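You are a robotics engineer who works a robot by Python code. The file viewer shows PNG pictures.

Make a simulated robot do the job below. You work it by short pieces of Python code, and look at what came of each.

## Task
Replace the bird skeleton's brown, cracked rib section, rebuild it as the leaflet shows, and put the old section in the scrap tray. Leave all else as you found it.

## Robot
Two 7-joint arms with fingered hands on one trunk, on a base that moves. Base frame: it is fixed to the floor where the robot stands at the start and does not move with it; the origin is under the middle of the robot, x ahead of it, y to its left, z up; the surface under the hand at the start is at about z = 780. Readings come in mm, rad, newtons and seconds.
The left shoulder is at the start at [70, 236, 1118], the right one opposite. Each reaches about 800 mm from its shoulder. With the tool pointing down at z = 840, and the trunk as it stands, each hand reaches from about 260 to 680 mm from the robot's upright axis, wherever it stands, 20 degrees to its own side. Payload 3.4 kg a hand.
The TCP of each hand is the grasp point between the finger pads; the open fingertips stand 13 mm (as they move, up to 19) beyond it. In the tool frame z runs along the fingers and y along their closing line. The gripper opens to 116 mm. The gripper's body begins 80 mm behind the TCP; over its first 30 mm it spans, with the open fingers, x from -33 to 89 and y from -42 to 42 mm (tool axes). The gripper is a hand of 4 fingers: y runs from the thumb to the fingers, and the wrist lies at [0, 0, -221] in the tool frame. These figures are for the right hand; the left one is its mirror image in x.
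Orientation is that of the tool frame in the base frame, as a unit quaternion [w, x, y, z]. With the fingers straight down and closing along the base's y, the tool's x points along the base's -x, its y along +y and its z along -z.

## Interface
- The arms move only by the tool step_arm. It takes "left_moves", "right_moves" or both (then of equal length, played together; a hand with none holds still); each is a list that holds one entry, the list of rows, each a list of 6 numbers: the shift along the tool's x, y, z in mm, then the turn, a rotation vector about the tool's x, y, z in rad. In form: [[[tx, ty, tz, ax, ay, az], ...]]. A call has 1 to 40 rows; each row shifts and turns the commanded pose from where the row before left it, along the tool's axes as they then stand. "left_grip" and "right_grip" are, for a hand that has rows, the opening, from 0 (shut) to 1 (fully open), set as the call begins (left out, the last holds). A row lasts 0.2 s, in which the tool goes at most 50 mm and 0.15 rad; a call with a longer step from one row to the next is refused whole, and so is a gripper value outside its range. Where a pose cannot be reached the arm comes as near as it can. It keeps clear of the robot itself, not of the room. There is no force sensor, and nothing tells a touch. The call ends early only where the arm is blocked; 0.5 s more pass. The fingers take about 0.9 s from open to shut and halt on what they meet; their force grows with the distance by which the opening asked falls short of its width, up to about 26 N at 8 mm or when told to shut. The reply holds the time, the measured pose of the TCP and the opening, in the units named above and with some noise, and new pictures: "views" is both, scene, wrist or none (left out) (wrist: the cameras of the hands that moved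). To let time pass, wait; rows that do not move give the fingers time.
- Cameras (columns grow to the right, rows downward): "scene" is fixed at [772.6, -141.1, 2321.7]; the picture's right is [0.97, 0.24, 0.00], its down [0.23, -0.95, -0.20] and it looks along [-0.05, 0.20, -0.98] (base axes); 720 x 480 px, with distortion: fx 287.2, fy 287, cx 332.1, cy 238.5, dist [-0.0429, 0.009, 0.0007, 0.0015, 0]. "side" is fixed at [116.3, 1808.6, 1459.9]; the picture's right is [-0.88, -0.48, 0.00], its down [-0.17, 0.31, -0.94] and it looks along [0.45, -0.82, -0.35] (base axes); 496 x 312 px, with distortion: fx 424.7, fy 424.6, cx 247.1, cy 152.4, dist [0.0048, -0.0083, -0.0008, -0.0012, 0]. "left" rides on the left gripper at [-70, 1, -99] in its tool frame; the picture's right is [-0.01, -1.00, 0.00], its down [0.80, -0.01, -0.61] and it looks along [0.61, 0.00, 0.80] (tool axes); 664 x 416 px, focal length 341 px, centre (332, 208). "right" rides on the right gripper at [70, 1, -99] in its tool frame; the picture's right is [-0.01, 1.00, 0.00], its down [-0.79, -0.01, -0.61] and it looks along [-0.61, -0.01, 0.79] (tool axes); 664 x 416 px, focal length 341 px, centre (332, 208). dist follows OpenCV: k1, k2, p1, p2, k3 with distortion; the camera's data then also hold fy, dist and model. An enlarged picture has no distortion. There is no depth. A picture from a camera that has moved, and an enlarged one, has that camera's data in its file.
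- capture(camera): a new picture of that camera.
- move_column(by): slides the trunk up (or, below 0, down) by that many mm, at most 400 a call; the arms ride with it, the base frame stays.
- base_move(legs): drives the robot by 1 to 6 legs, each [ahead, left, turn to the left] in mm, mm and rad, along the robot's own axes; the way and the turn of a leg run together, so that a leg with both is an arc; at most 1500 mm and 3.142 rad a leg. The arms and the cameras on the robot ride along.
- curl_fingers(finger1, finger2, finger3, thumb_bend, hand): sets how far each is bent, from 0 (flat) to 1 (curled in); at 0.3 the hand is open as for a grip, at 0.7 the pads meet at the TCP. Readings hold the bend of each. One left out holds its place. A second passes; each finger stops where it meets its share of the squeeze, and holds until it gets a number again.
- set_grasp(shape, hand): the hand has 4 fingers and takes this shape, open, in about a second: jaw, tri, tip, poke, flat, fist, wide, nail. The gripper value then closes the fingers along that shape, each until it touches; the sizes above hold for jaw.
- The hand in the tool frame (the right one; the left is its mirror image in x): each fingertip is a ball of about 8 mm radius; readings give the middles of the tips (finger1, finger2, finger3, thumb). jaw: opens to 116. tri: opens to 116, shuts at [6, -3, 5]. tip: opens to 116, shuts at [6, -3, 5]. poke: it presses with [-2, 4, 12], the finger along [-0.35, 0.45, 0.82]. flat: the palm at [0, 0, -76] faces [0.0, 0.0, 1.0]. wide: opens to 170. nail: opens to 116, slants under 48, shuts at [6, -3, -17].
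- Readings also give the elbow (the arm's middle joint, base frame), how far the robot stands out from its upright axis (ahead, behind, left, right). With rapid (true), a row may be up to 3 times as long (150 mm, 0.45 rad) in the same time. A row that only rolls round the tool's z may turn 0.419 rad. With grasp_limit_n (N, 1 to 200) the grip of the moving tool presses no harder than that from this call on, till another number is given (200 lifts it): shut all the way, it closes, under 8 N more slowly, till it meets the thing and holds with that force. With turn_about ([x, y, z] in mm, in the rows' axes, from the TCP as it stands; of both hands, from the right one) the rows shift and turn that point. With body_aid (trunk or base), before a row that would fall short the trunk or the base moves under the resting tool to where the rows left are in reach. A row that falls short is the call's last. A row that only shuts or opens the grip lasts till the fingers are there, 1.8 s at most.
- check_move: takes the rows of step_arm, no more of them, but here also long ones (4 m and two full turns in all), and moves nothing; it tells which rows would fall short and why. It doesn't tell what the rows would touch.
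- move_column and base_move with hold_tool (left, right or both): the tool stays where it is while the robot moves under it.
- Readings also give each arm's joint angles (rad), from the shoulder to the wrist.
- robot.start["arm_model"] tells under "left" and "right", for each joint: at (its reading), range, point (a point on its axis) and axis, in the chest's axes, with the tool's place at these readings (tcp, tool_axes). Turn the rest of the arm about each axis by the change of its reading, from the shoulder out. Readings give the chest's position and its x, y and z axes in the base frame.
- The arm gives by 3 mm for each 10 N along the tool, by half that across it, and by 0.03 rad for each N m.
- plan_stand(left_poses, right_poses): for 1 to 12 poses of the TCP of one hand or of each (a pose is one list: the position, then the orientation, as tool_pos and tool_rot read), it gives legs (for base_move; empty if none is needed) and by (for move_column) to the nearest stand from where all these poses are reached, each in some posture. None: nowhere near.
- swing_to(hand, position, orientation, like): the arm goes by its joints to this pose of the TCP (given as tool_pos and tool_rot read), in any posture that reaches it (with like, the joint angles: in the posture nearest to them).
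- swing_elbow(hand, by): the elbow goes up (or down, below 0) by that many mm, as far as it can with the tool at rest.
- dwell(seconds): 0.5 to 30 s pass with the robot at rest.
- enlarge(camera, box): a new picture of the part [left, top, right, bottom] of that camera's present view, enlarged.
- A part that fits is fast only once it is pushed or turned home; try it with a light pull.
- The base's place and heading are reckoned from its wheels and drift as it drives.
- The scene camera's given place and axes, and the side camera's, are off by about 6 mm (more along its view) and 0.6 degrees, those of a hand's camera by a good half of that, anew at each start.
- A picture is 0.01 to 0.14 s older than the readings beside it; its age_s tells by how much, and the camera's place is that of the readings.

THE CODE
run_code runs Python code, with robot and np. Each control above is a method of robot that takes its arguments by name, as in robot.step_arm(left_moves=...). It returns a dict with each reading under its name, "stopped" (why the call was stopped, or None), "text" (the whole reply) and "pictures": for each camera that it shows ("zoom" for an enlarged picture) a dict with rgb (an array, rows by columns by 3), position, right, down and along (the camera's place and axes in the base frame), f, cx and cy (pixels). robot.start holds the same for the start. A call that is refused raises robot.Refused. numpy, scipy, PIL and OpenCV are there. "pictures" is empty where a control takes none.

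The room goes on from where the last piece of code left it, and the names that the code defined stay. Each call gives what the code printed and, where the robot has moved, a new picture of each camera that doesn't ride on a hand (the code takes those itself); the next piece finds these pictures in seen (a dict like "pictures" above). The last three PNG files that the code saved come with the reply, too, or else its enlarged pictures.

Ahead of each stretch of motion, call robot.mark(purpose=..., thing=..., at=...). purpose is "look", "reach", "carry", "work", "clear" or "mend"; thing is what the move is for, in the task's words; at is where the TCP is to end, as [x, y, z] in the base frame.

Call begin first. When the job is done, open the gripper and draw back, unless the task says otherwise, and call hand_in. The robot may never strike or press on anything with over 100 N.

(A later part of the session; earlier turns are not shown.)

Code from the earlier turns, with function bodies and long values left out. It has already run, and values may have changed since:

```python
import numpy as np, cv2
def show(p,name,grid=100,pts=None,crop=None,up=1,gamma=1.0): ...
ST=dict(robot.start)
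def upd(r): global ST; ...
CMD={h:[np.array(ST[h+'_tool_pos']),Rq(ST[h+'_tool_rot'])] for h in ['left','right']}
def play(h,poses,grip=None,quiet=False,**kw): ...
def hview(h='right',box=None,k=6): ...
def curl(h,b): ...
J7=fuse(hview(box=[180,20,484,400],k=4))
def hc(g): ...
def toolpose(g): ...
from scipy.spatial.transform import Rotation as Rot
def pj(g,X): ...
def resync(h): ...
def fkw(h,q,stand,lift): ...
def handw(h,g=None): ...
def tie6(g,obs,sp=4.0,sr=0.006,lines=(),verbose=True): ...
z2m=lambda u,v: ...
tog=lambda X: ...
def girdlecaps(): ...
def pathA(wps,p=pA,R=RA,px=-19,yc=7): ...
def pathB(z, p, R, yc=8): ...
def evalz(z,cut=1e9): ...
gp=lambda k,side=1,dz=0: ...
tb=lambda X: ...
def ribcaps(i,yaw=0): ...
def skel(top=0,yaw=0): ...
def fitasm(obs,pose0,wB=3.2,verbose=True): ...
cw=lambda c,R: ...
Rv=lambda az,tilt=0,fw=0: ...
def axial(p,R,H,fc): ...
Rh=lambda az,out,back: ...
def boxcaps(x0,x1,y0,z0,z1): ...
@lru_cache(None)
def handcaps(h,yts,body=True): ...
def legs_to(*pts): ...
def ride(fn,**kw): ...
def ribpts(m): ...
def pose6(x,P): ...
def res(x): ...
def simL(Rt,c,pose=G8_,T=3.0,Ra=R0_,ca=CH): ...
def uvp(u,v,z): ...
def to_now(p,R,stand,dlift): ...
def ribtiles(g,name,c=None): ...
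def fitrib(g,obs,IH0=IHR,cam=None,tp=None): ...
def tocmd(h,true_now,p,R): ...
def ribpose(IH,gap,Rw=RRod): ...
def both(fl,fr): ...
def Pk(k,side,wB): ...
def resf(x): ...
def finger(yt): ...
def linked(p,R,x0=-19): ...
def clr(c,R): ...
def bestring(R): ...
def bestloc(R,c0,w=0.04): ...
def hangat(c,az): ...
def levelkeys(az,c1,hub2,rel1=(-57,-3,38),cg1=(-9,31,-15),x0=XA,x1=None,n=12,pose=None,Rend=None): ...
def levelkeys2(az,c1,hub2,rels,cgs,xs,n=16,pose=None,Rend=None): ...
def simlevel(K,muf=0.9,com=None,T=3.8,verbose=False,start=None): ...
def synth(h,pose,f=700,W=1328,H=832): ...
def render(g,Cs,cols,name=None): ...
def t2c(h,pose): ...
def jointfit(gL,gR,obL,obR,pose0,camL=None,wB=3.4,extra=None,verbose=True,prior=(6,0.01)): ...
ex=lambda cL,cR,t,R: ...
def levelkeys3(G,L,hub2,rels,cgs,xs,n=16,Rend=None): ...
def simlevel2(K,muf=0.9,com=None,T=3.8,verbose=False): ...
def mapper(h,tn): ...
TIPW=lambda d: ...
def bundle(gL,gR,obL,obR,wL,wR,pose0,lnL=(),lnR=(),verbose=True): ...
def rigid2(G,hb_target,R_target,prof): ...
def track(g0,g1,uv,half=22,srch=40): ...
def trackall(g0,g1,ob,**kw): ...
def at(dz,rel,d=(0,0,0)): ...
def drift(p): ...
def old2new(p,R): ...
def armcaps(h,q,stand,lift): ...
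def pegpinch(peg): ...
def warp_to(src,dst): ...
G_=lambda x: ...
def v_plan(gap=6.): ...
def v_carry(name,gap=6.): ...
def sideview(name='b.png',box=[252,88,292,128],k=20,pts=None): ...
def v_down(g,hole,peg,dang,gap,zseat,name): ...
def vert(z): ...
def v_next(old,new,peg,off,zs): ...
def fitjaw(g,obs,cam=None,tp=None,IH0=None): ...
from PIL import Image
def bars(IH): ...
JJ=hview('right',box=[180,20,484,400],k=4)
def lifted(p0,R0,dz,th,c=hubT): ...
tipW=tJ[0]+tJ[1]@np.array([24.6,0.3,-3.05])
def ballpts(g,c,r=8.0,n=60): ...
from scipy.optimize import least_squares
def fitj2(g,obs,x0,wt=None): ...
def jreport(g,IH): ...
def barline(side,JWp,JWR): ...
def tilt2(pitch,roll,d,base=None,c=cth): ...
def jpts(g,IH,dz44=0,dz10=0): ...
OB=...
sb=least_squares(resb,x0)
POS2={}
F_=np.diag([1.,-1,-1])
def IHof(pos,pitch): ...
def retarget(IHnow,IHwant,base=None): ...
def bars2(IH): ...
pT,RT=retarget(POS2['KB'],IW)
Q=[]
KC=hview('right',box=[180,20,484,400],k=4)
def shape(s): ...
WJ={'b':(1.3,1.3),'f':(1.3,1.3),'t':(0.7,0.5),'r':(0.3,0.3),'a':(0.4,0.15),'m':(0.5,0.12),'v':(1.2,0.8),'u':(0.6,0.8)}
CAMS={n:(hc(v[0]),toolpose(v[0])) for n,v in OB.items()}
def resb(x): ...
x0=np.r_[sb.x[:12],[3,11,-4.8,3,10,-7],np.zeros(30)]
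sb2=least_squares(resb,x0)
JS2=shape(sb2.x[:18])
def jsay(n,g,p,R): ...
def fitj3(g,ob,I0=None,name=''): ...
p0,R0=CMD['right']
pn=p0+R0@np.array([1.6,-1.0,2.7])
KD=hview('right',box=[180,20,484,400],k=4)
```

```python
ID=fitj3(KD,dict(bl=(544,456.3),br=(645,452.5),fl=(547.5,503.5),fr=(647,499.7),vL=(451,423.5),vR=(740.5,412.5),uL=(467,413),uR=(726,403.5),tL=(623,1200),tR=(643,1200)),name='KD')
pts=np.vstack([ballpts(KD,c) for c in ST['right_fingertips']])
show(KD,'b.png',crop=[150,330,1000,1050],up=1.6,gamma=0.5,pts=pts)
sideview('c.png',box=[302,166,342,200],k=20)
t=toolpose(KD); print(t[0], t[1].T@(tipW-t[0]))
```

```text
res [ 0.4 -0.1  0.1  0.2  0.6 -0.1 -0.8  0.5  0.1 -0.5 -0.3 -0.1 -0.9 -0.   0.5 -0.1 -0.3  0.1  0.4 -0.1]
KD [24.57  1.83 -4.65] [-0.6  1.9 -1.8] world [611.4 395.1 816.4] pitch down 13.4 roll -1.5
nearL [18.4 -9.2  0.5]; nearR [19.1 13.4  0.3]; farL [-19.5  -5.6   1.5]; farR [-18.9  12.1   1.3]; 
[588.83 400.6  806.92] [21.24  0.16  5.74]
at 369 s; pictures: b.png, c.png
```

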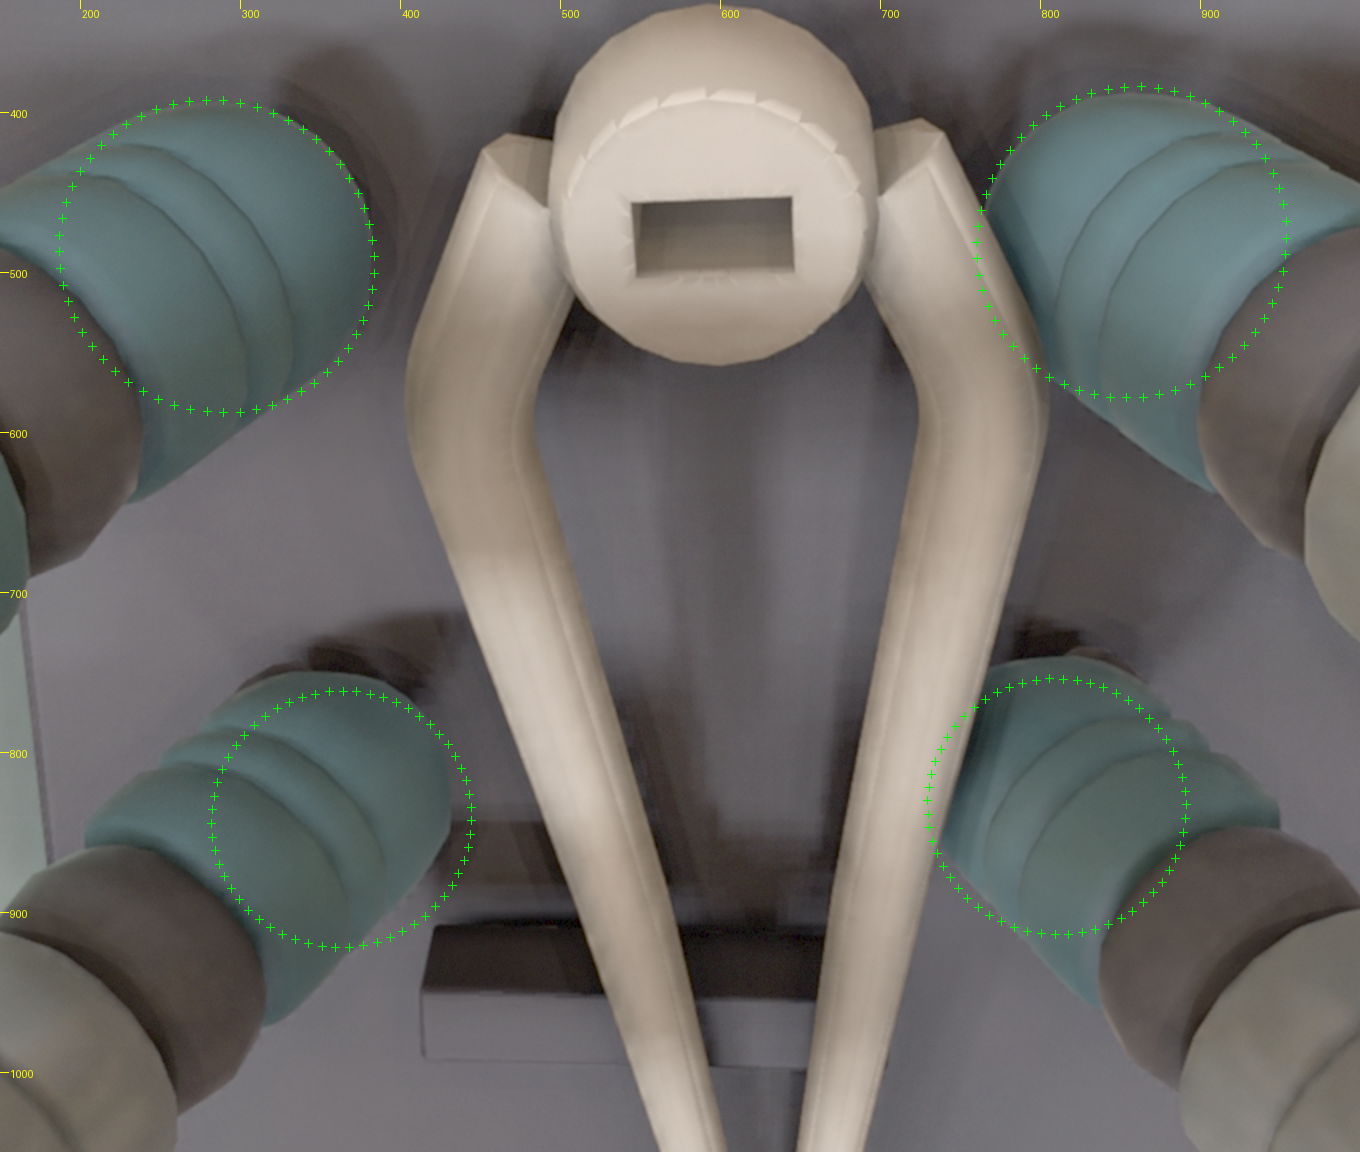

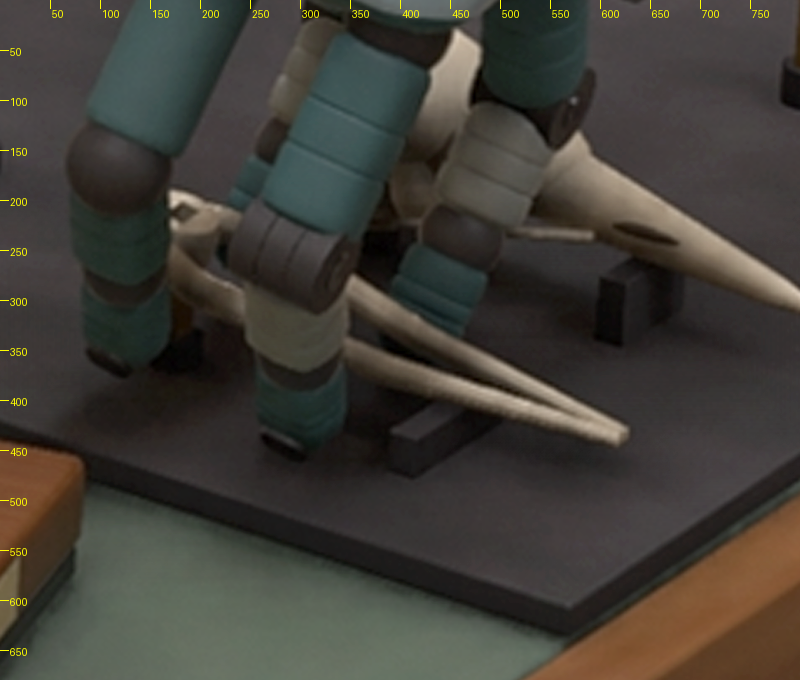

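```python
p0,R0=CMD['right']
robot.mark(purpose='reach',thing='jaw',at=[float(x) for x in p0])
r=play('right',[(p0,R0)],grasp_limit_n=3,quiet=True)
r=robot.curl_fingers(finger3=.654,thumb_bend=.632,hand='right'); upd(r)
print(ST['t'],ST['right_fingertips'],ST['right_bend'])
KE=hview('right',box=[180,20,484,400],k=4)
show(KE,'a.png')
```

```text
370.7 [[19.3, 23.6, 4.9], [-18.7, 22.6, 4.0], [-19.1, -22.2, 4.9], [18.3, -18.5, 3.4]] [0.59, 0.6, 0.6, 0.62]
at 371 s; pictures: scene, side, a.png
```

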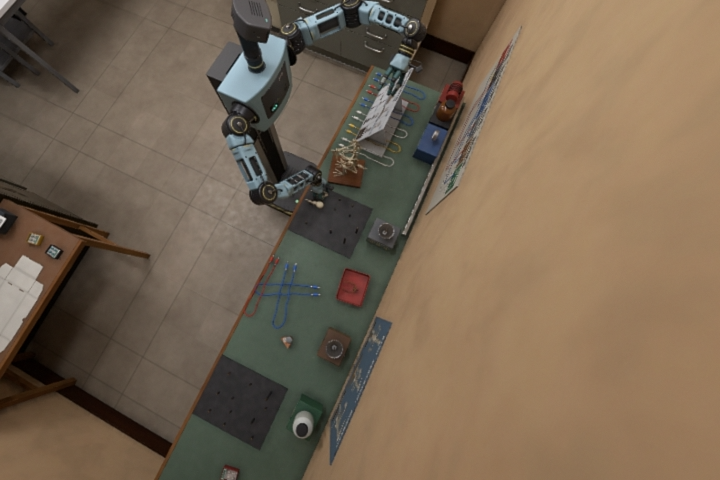

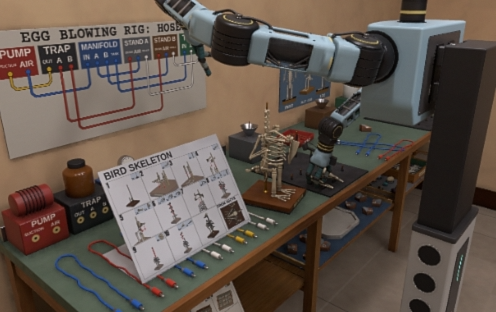

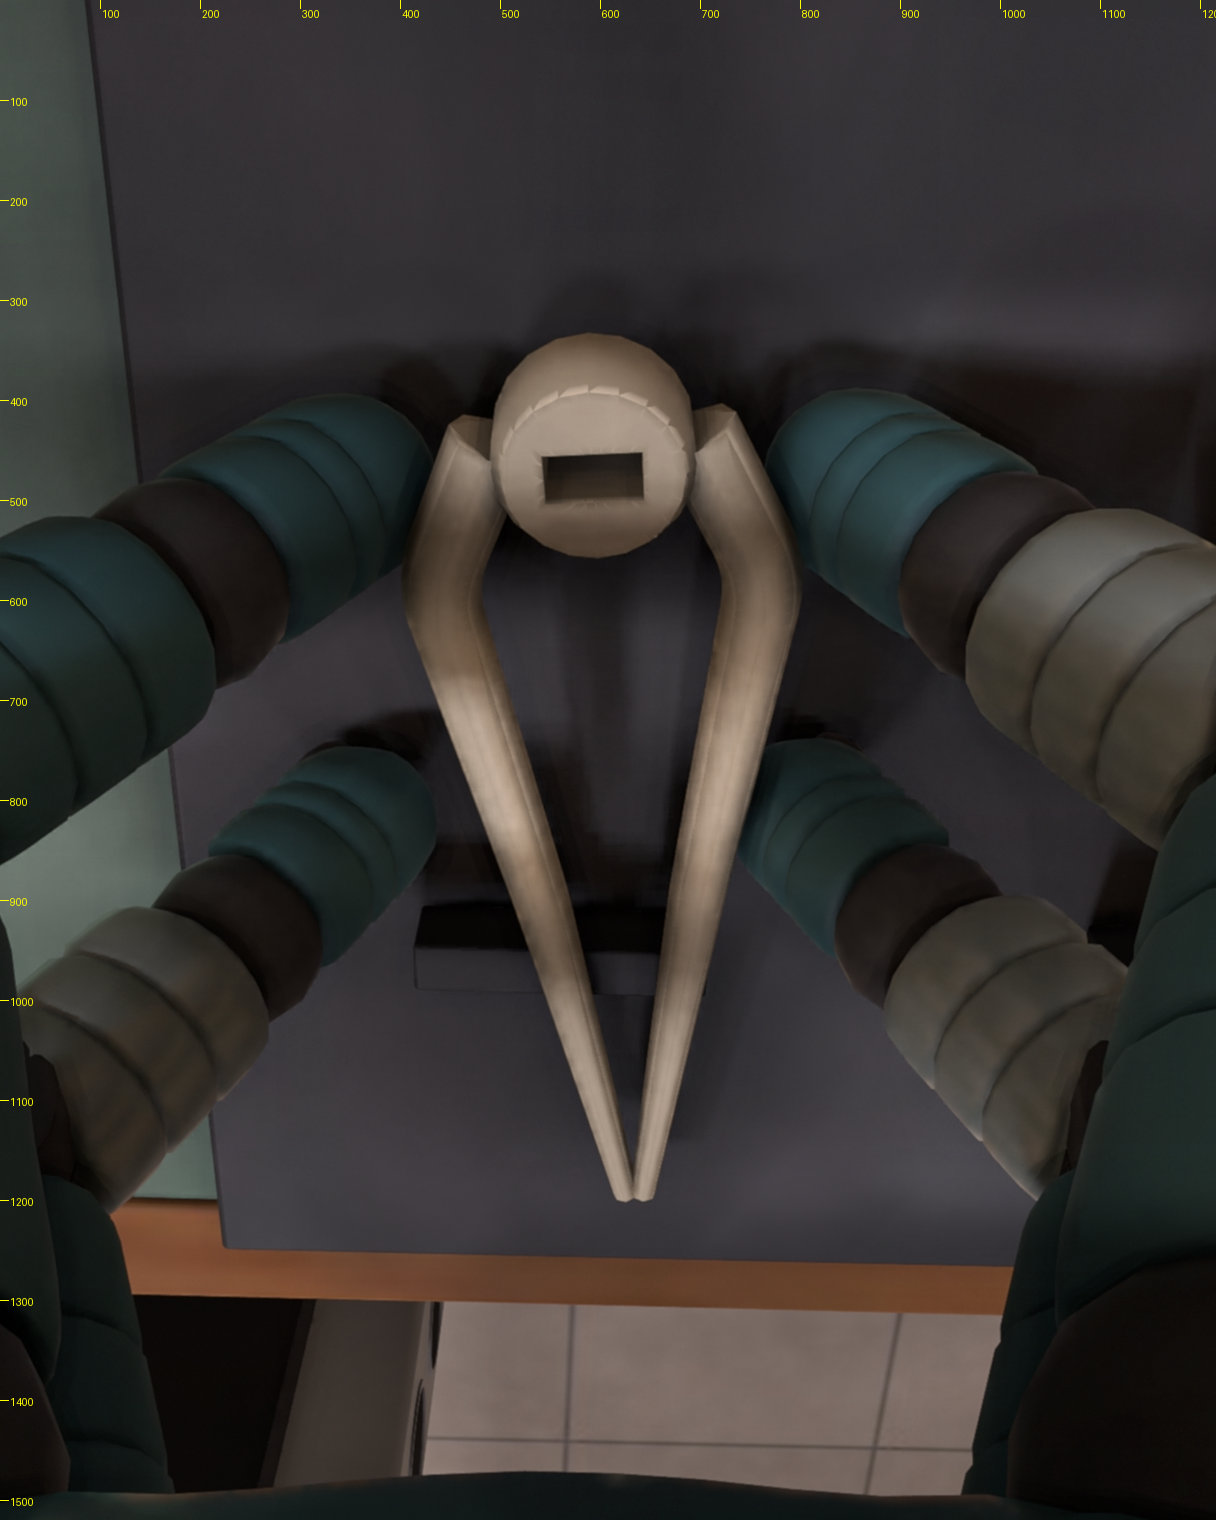

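```python
p0,R0=CMD['right']
r=play('right',[(p0+[0,0,1.1],R0)])
r=robot.curl_fingers(finger3=.655,thumb_bend=.643,hand='right'); upd(r)
print(ST['t'],ST['right_fingertips'],ST['right_bend'])
KF=hview('right',box=[180,20,484,400],k=4)
show(KF,'a.png')
```

```text
right t 371.3 pos [589.8 400.9 807.4] off [ 3.68  0.27 -1.51] rot(mrad) [  3.99   0.8  -11.27] gap 28.0 q [0.935, 0.73, -1.805, 1.738, 0.691, -1.0, 2.868]
372.2 [[19.3, 23.6, 4.9], [-18.7, 22.6, 4.0], [-19.5, -19.8, 5.0], [19.6, -16.7, 3.7]] [0.59, 0.6, 0.61, 0.63]
at 372 s; pictures: scene, side, a.png
```

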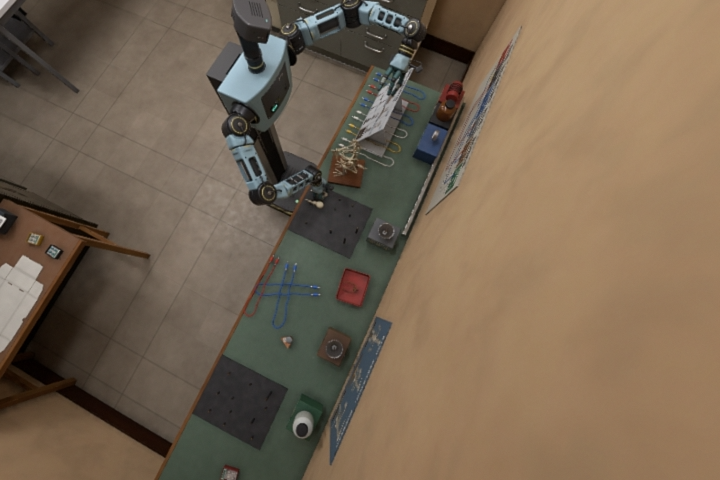

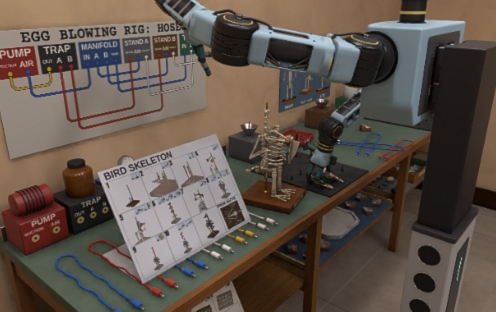

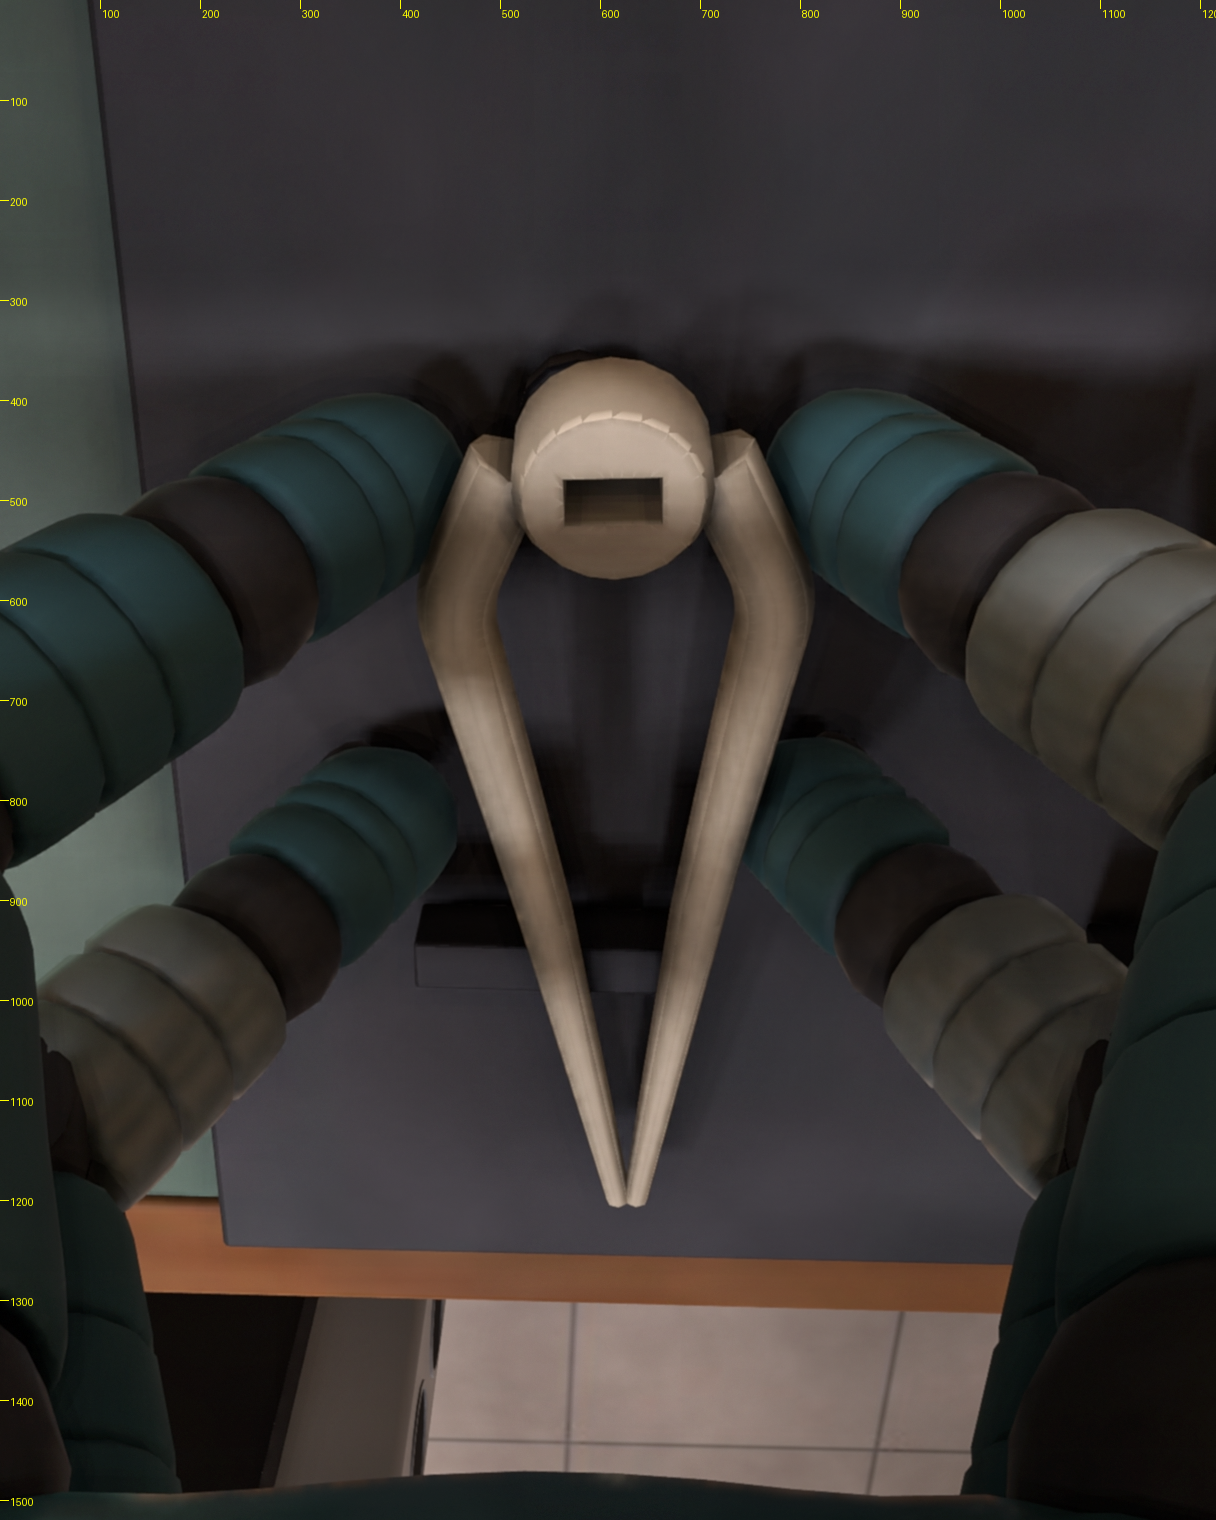

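```python
show(KF,'b.png',grid=20,crop=[380,330,840,670],up=3,gamma=0.6)
IF=fitj3(KF,dict(bl=(562.5,479.5),br=(662.5,477.5),fl=(564.5,526),fr=(662.5,523.5),vL=(469,445),vR=(755.5,438.5),uL=(483,435),uR=(741,429.5),tL=(617,1203),tR=(637,1203)),name='KF')
pts=np.vstack([ballpts(KF,c) for c in ST['right_fingertips']])
show(KF,'a.png',crop=[150,330,1000,1050],up=1.6,gamma=0.4,pts=pts)
sideview('c.png',box=[306,176,326,196],k=40)
t=toolpose(KF); print(t[0], t[1].T@(tipW-t[0]))
```

```text
res [ 0.4  0.6 -0.1  0.5  0.5 -0.2 -0.5  0.5  0.1 -0.6 -0.5 -0.2 -0.2 -0.8  0.1 -0.8 -0.2  0.3  0.3  0.1]
KF [22.49  3.12 -4.51] [ 0.1  2.5 -0.6] world [608.9 394.3 816. ] pitch down 14.0 roll -0.5
nearL [16.6 -8.1  0.6]; nearR [16.8 14.5  0.6]; farL [-21.4  -5.3   2. ]; farR [-21.2  12.4   2. ]; 
[588.6  400.73 807.08] [21.45  0.25  5.97]
at 372 s; pictures: b.png, a.png, c.png
```

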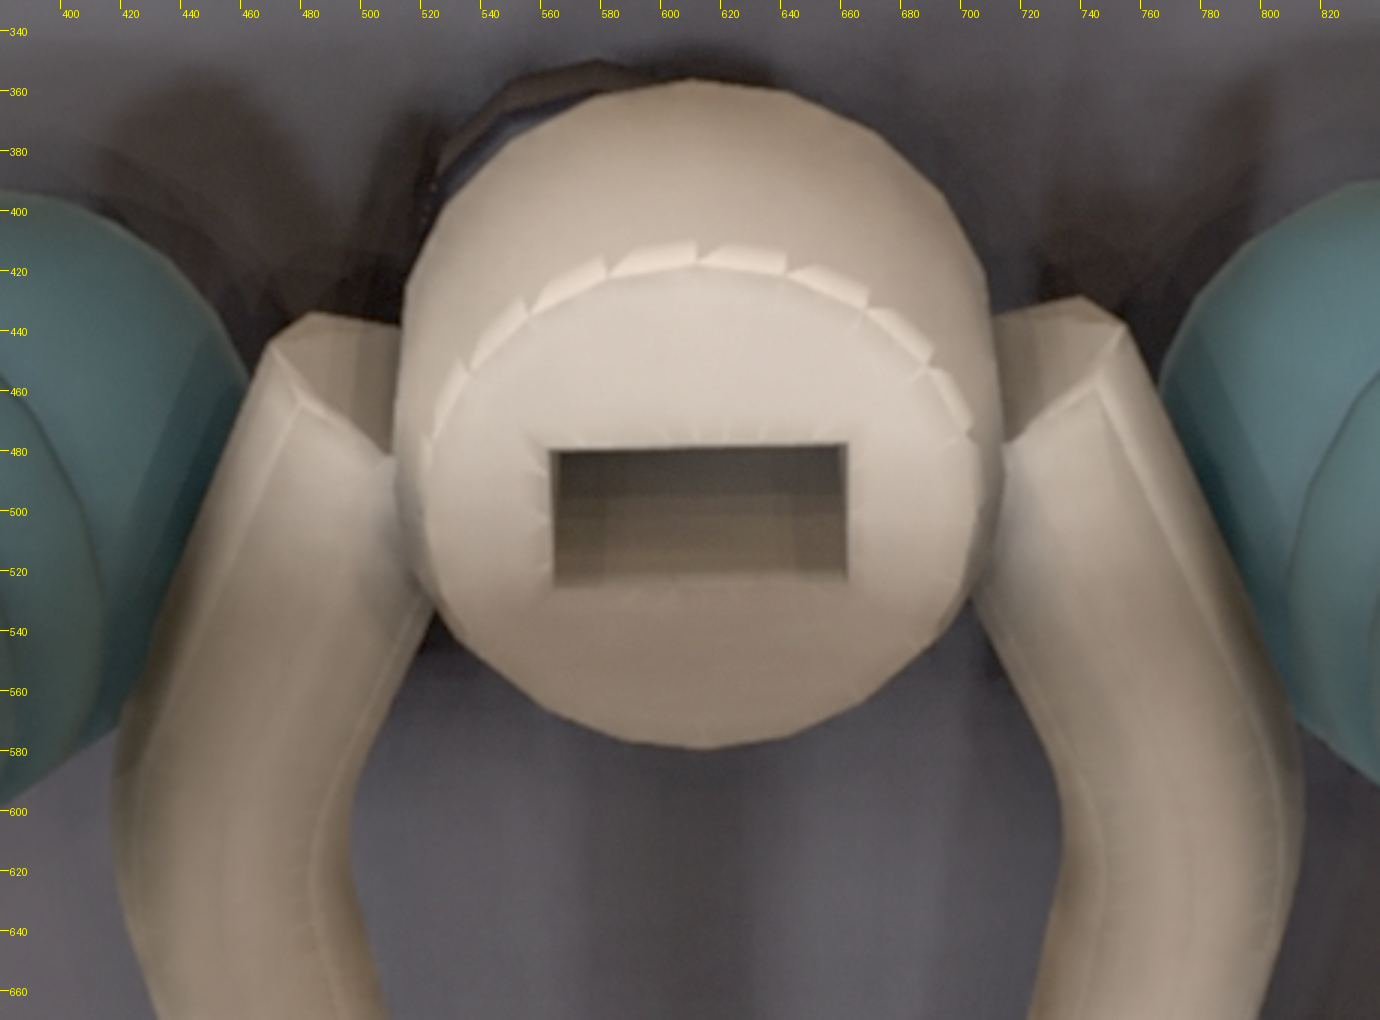

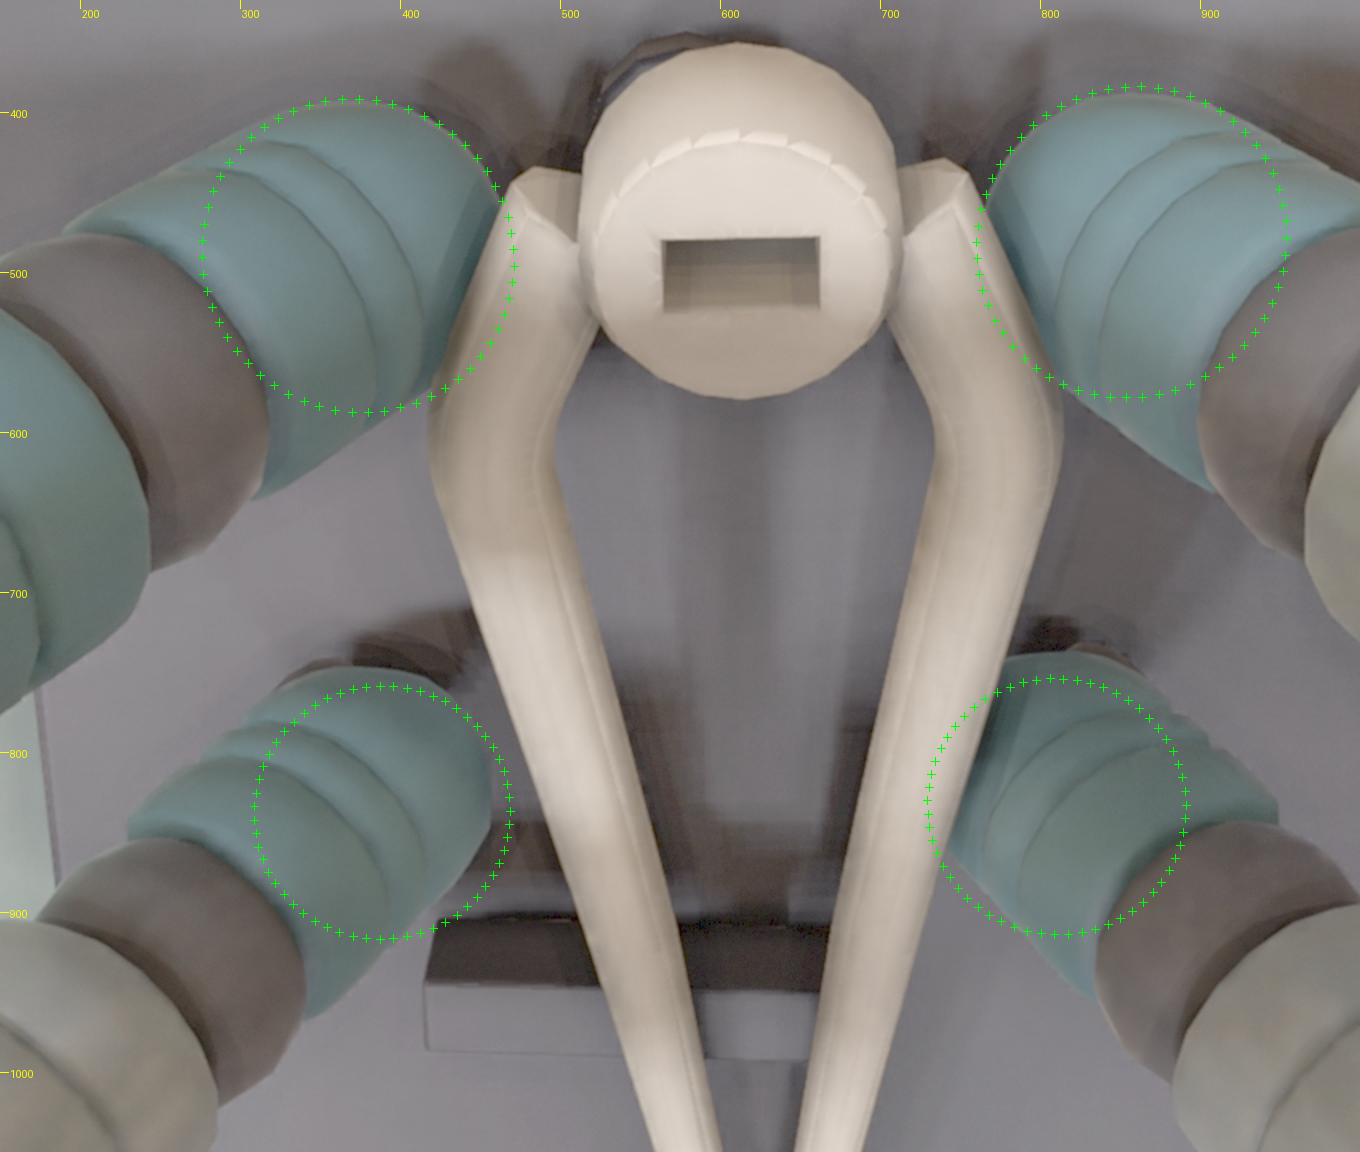

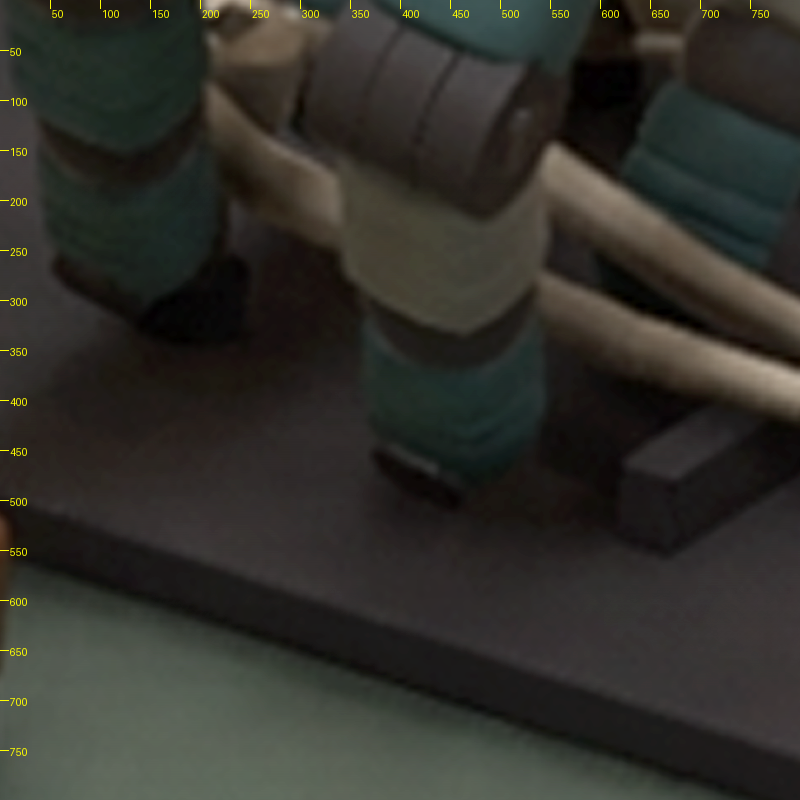

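```python
p0,R0=CMD['right']
r=play('right',[(p0+[0,0,1.1],R0)])
r=robot.curl_fingers(finger3=.657,hand='right'); upd(r)
print(ST['t'],ST['right_fingertips'],ST['right_bend'])
KG=hview('right',box=[180,20,484,400],k=4)
show(KG,'a.png')
```

```text
right t 372.8 pos [590.1 399.4 807.7] off [ 3.98 -1.23 -2.31] rot(mrad) [ 5.96  2.86 -8.95] gap 25.9 q [0.904, 0.738, -1.763, 1.742, 0.682, -1.014, 2.847]
373.7 [[19.3, 23.6, 4.9], [-18.7, 22.6, 4.0], [-19.2, -17.1, 3.9], [19.6, -16.7, 3.7]] [0.59, 0.6, 0.64, 0.63]
at 374 s; pictures: scene, side, a.png
```

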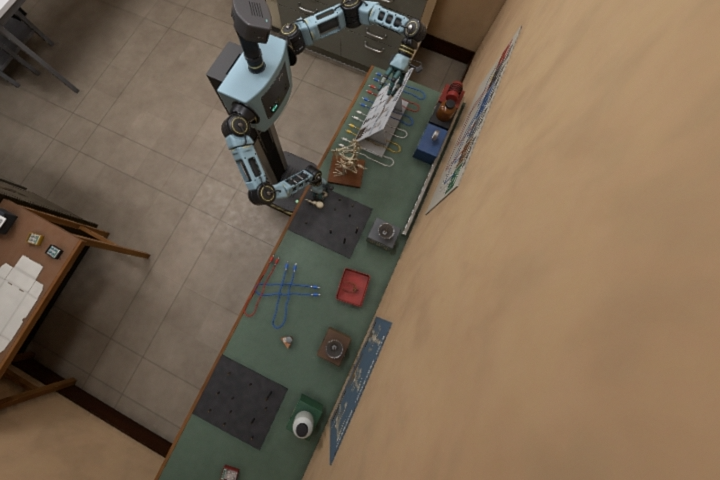

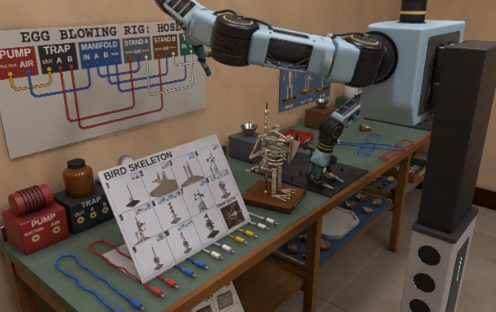

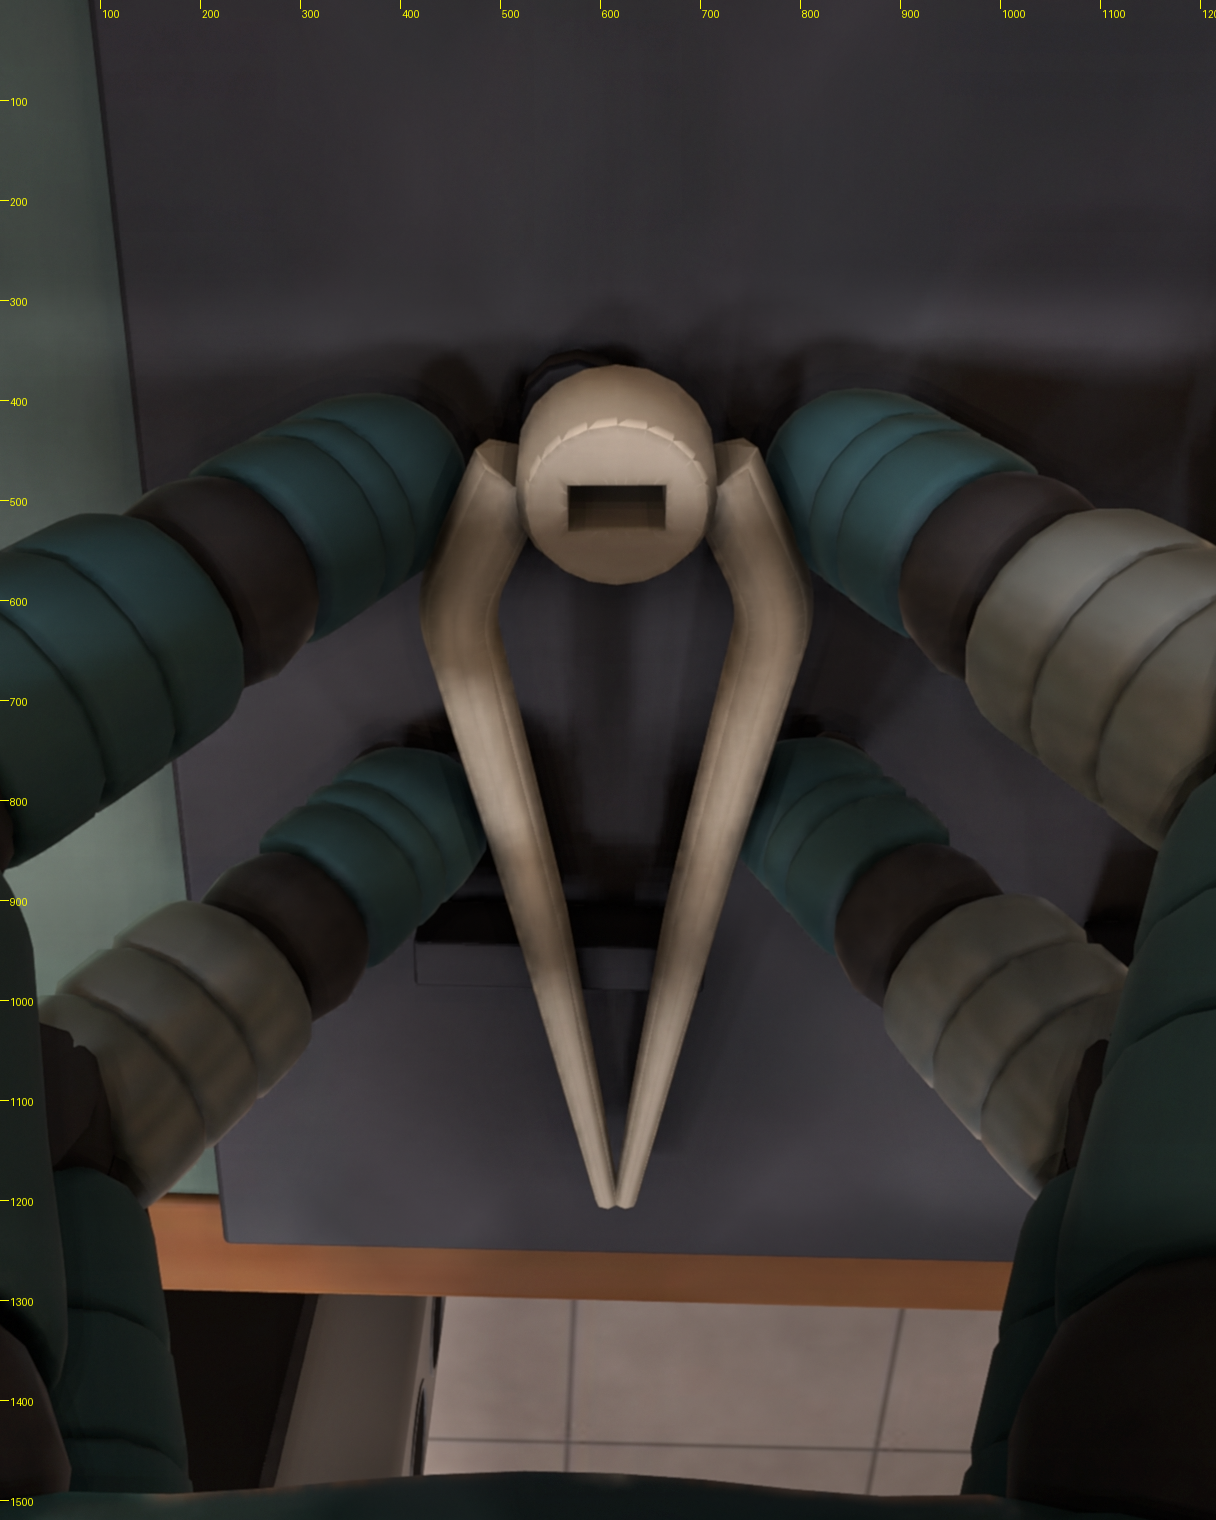

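```python
show(KG,'b.png',grid=20,crop=[380,330,840,670],up=3,gamma=0.6)
IG=fitj3(KG,dict(bl=(567.5,486),br=(666,485.5),fl=(568.5,531.5),fr=(665.5,531),vL=(474,449),vR=(757.5,448.5),uL=(490,439.5),uR=(744,439),tL=(606,1205),tR=(626,1205)),name='KG')
im=np.vstack([(255*(g['rgb'][700:1000,220:1000]/255.)**0.45).astype(np.uint8) for g in (JJ,J7,KG)])
Image.fromarray(im).resize((1560,1800),Image.BICUBIC).save('a.png')
```

```text
res [ 0.   0.2  0.1  0.3  0.2  0.  -0.9  0.2  0.9  0.2  0.3 -0.4 -1.1 -0.2 -0.1 -0.7 -0.3  0.1  0.2  0.1]
KG [21.55  3.4  -3.79] [-0.   2.3  0.4] world [608.4 393.3 816.7] pitch down 13.7 roll -0.4
nearL [15.8 -7.9  1.3]; nearR [15.7 14.7  1.3]; farL [-22.2  -5.8   2.6]; farR [-22.3  11.9   2.6];
at 374 s; pictures: b.png, a.png
```

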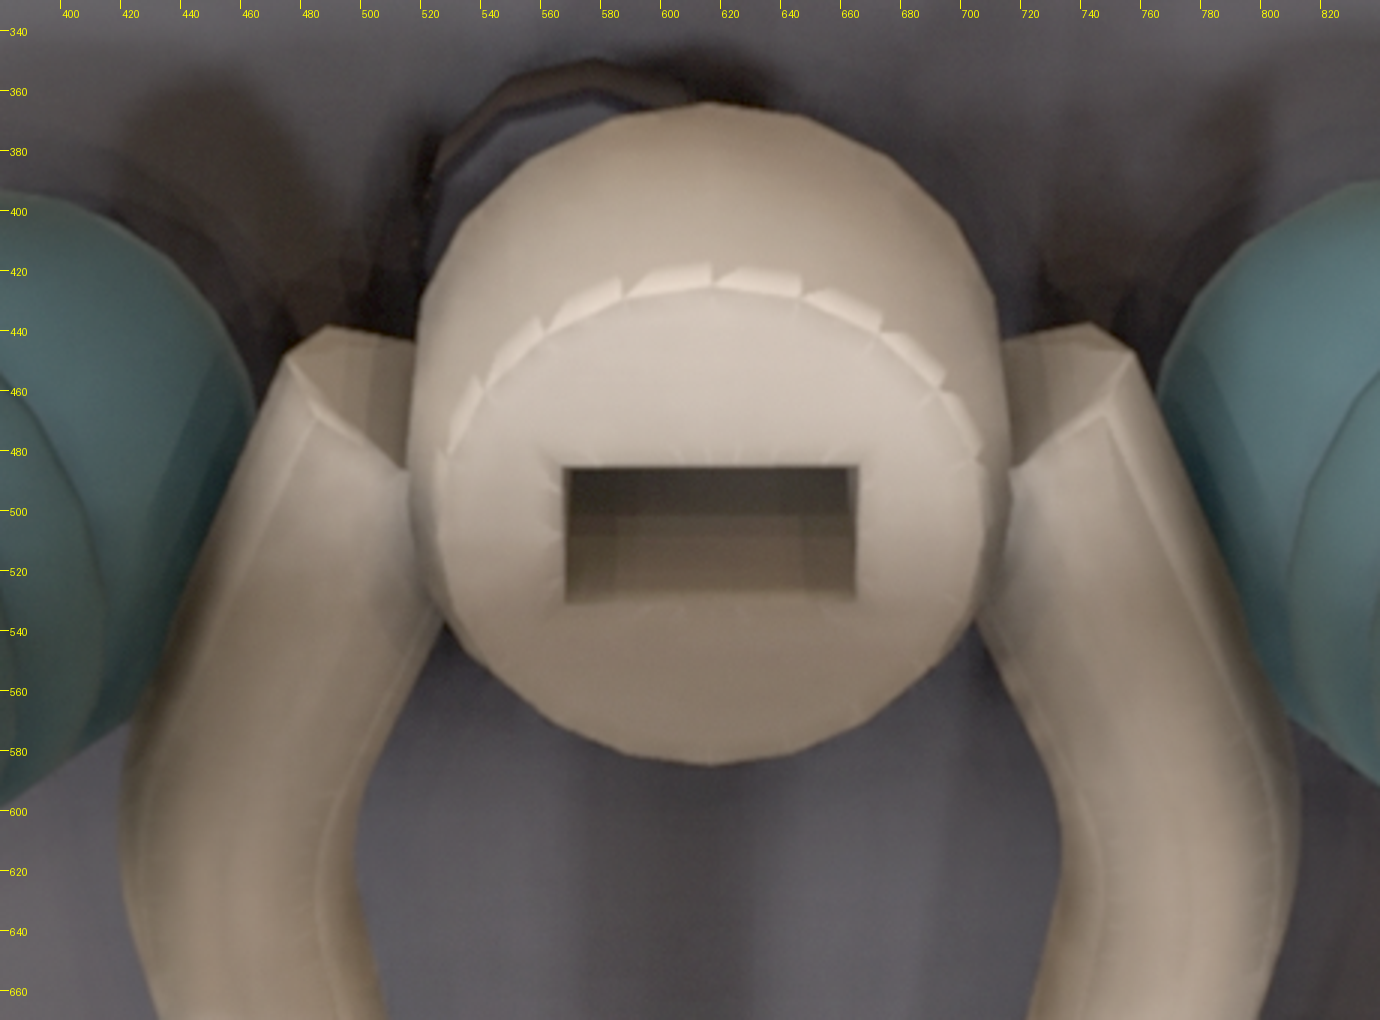

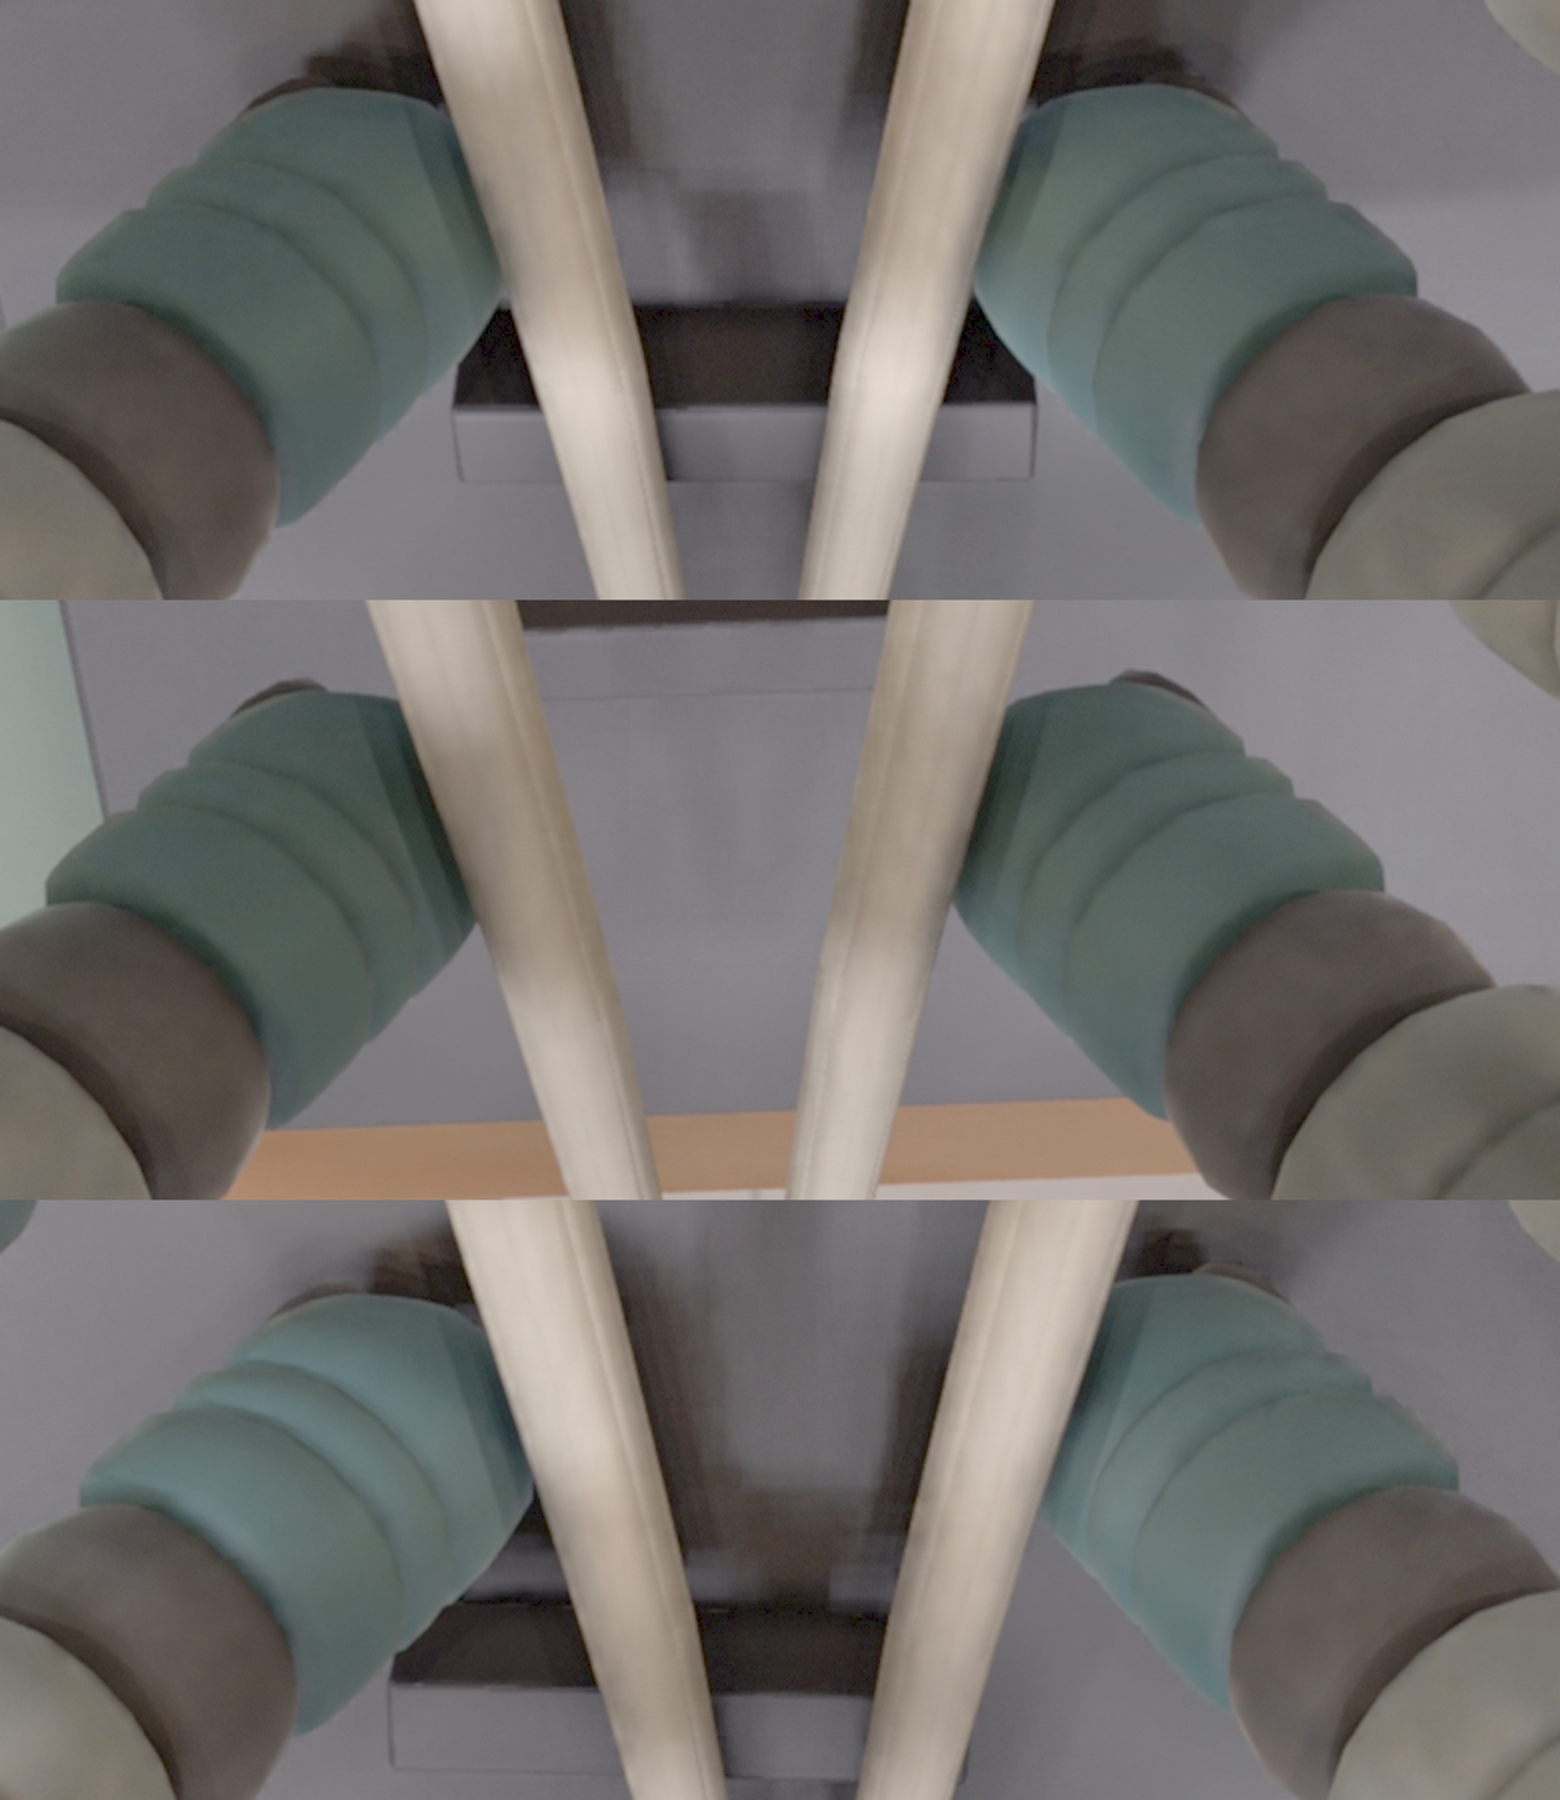

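```python
r=robot.curl_fingers(finger3=.659,thumb_bend=.648,hand='right'); upd(r)
print(ST['t'],ST['right_fingertips'],ST['right_bend'])
KH=hview('right',box=[180,20,484,400],k=4)
show(KH,'a.png')
```

```text
374.6 [[19.3, 23.6, 4.9], [-18.7, 22.6, 4.0], [-19.1, -15.9, 3.9], [19.6, -16.7, 3.7]] [0.59, 0.6, 0.65, 0.63]
at 375 s; pictures: scene, side, a.png
```

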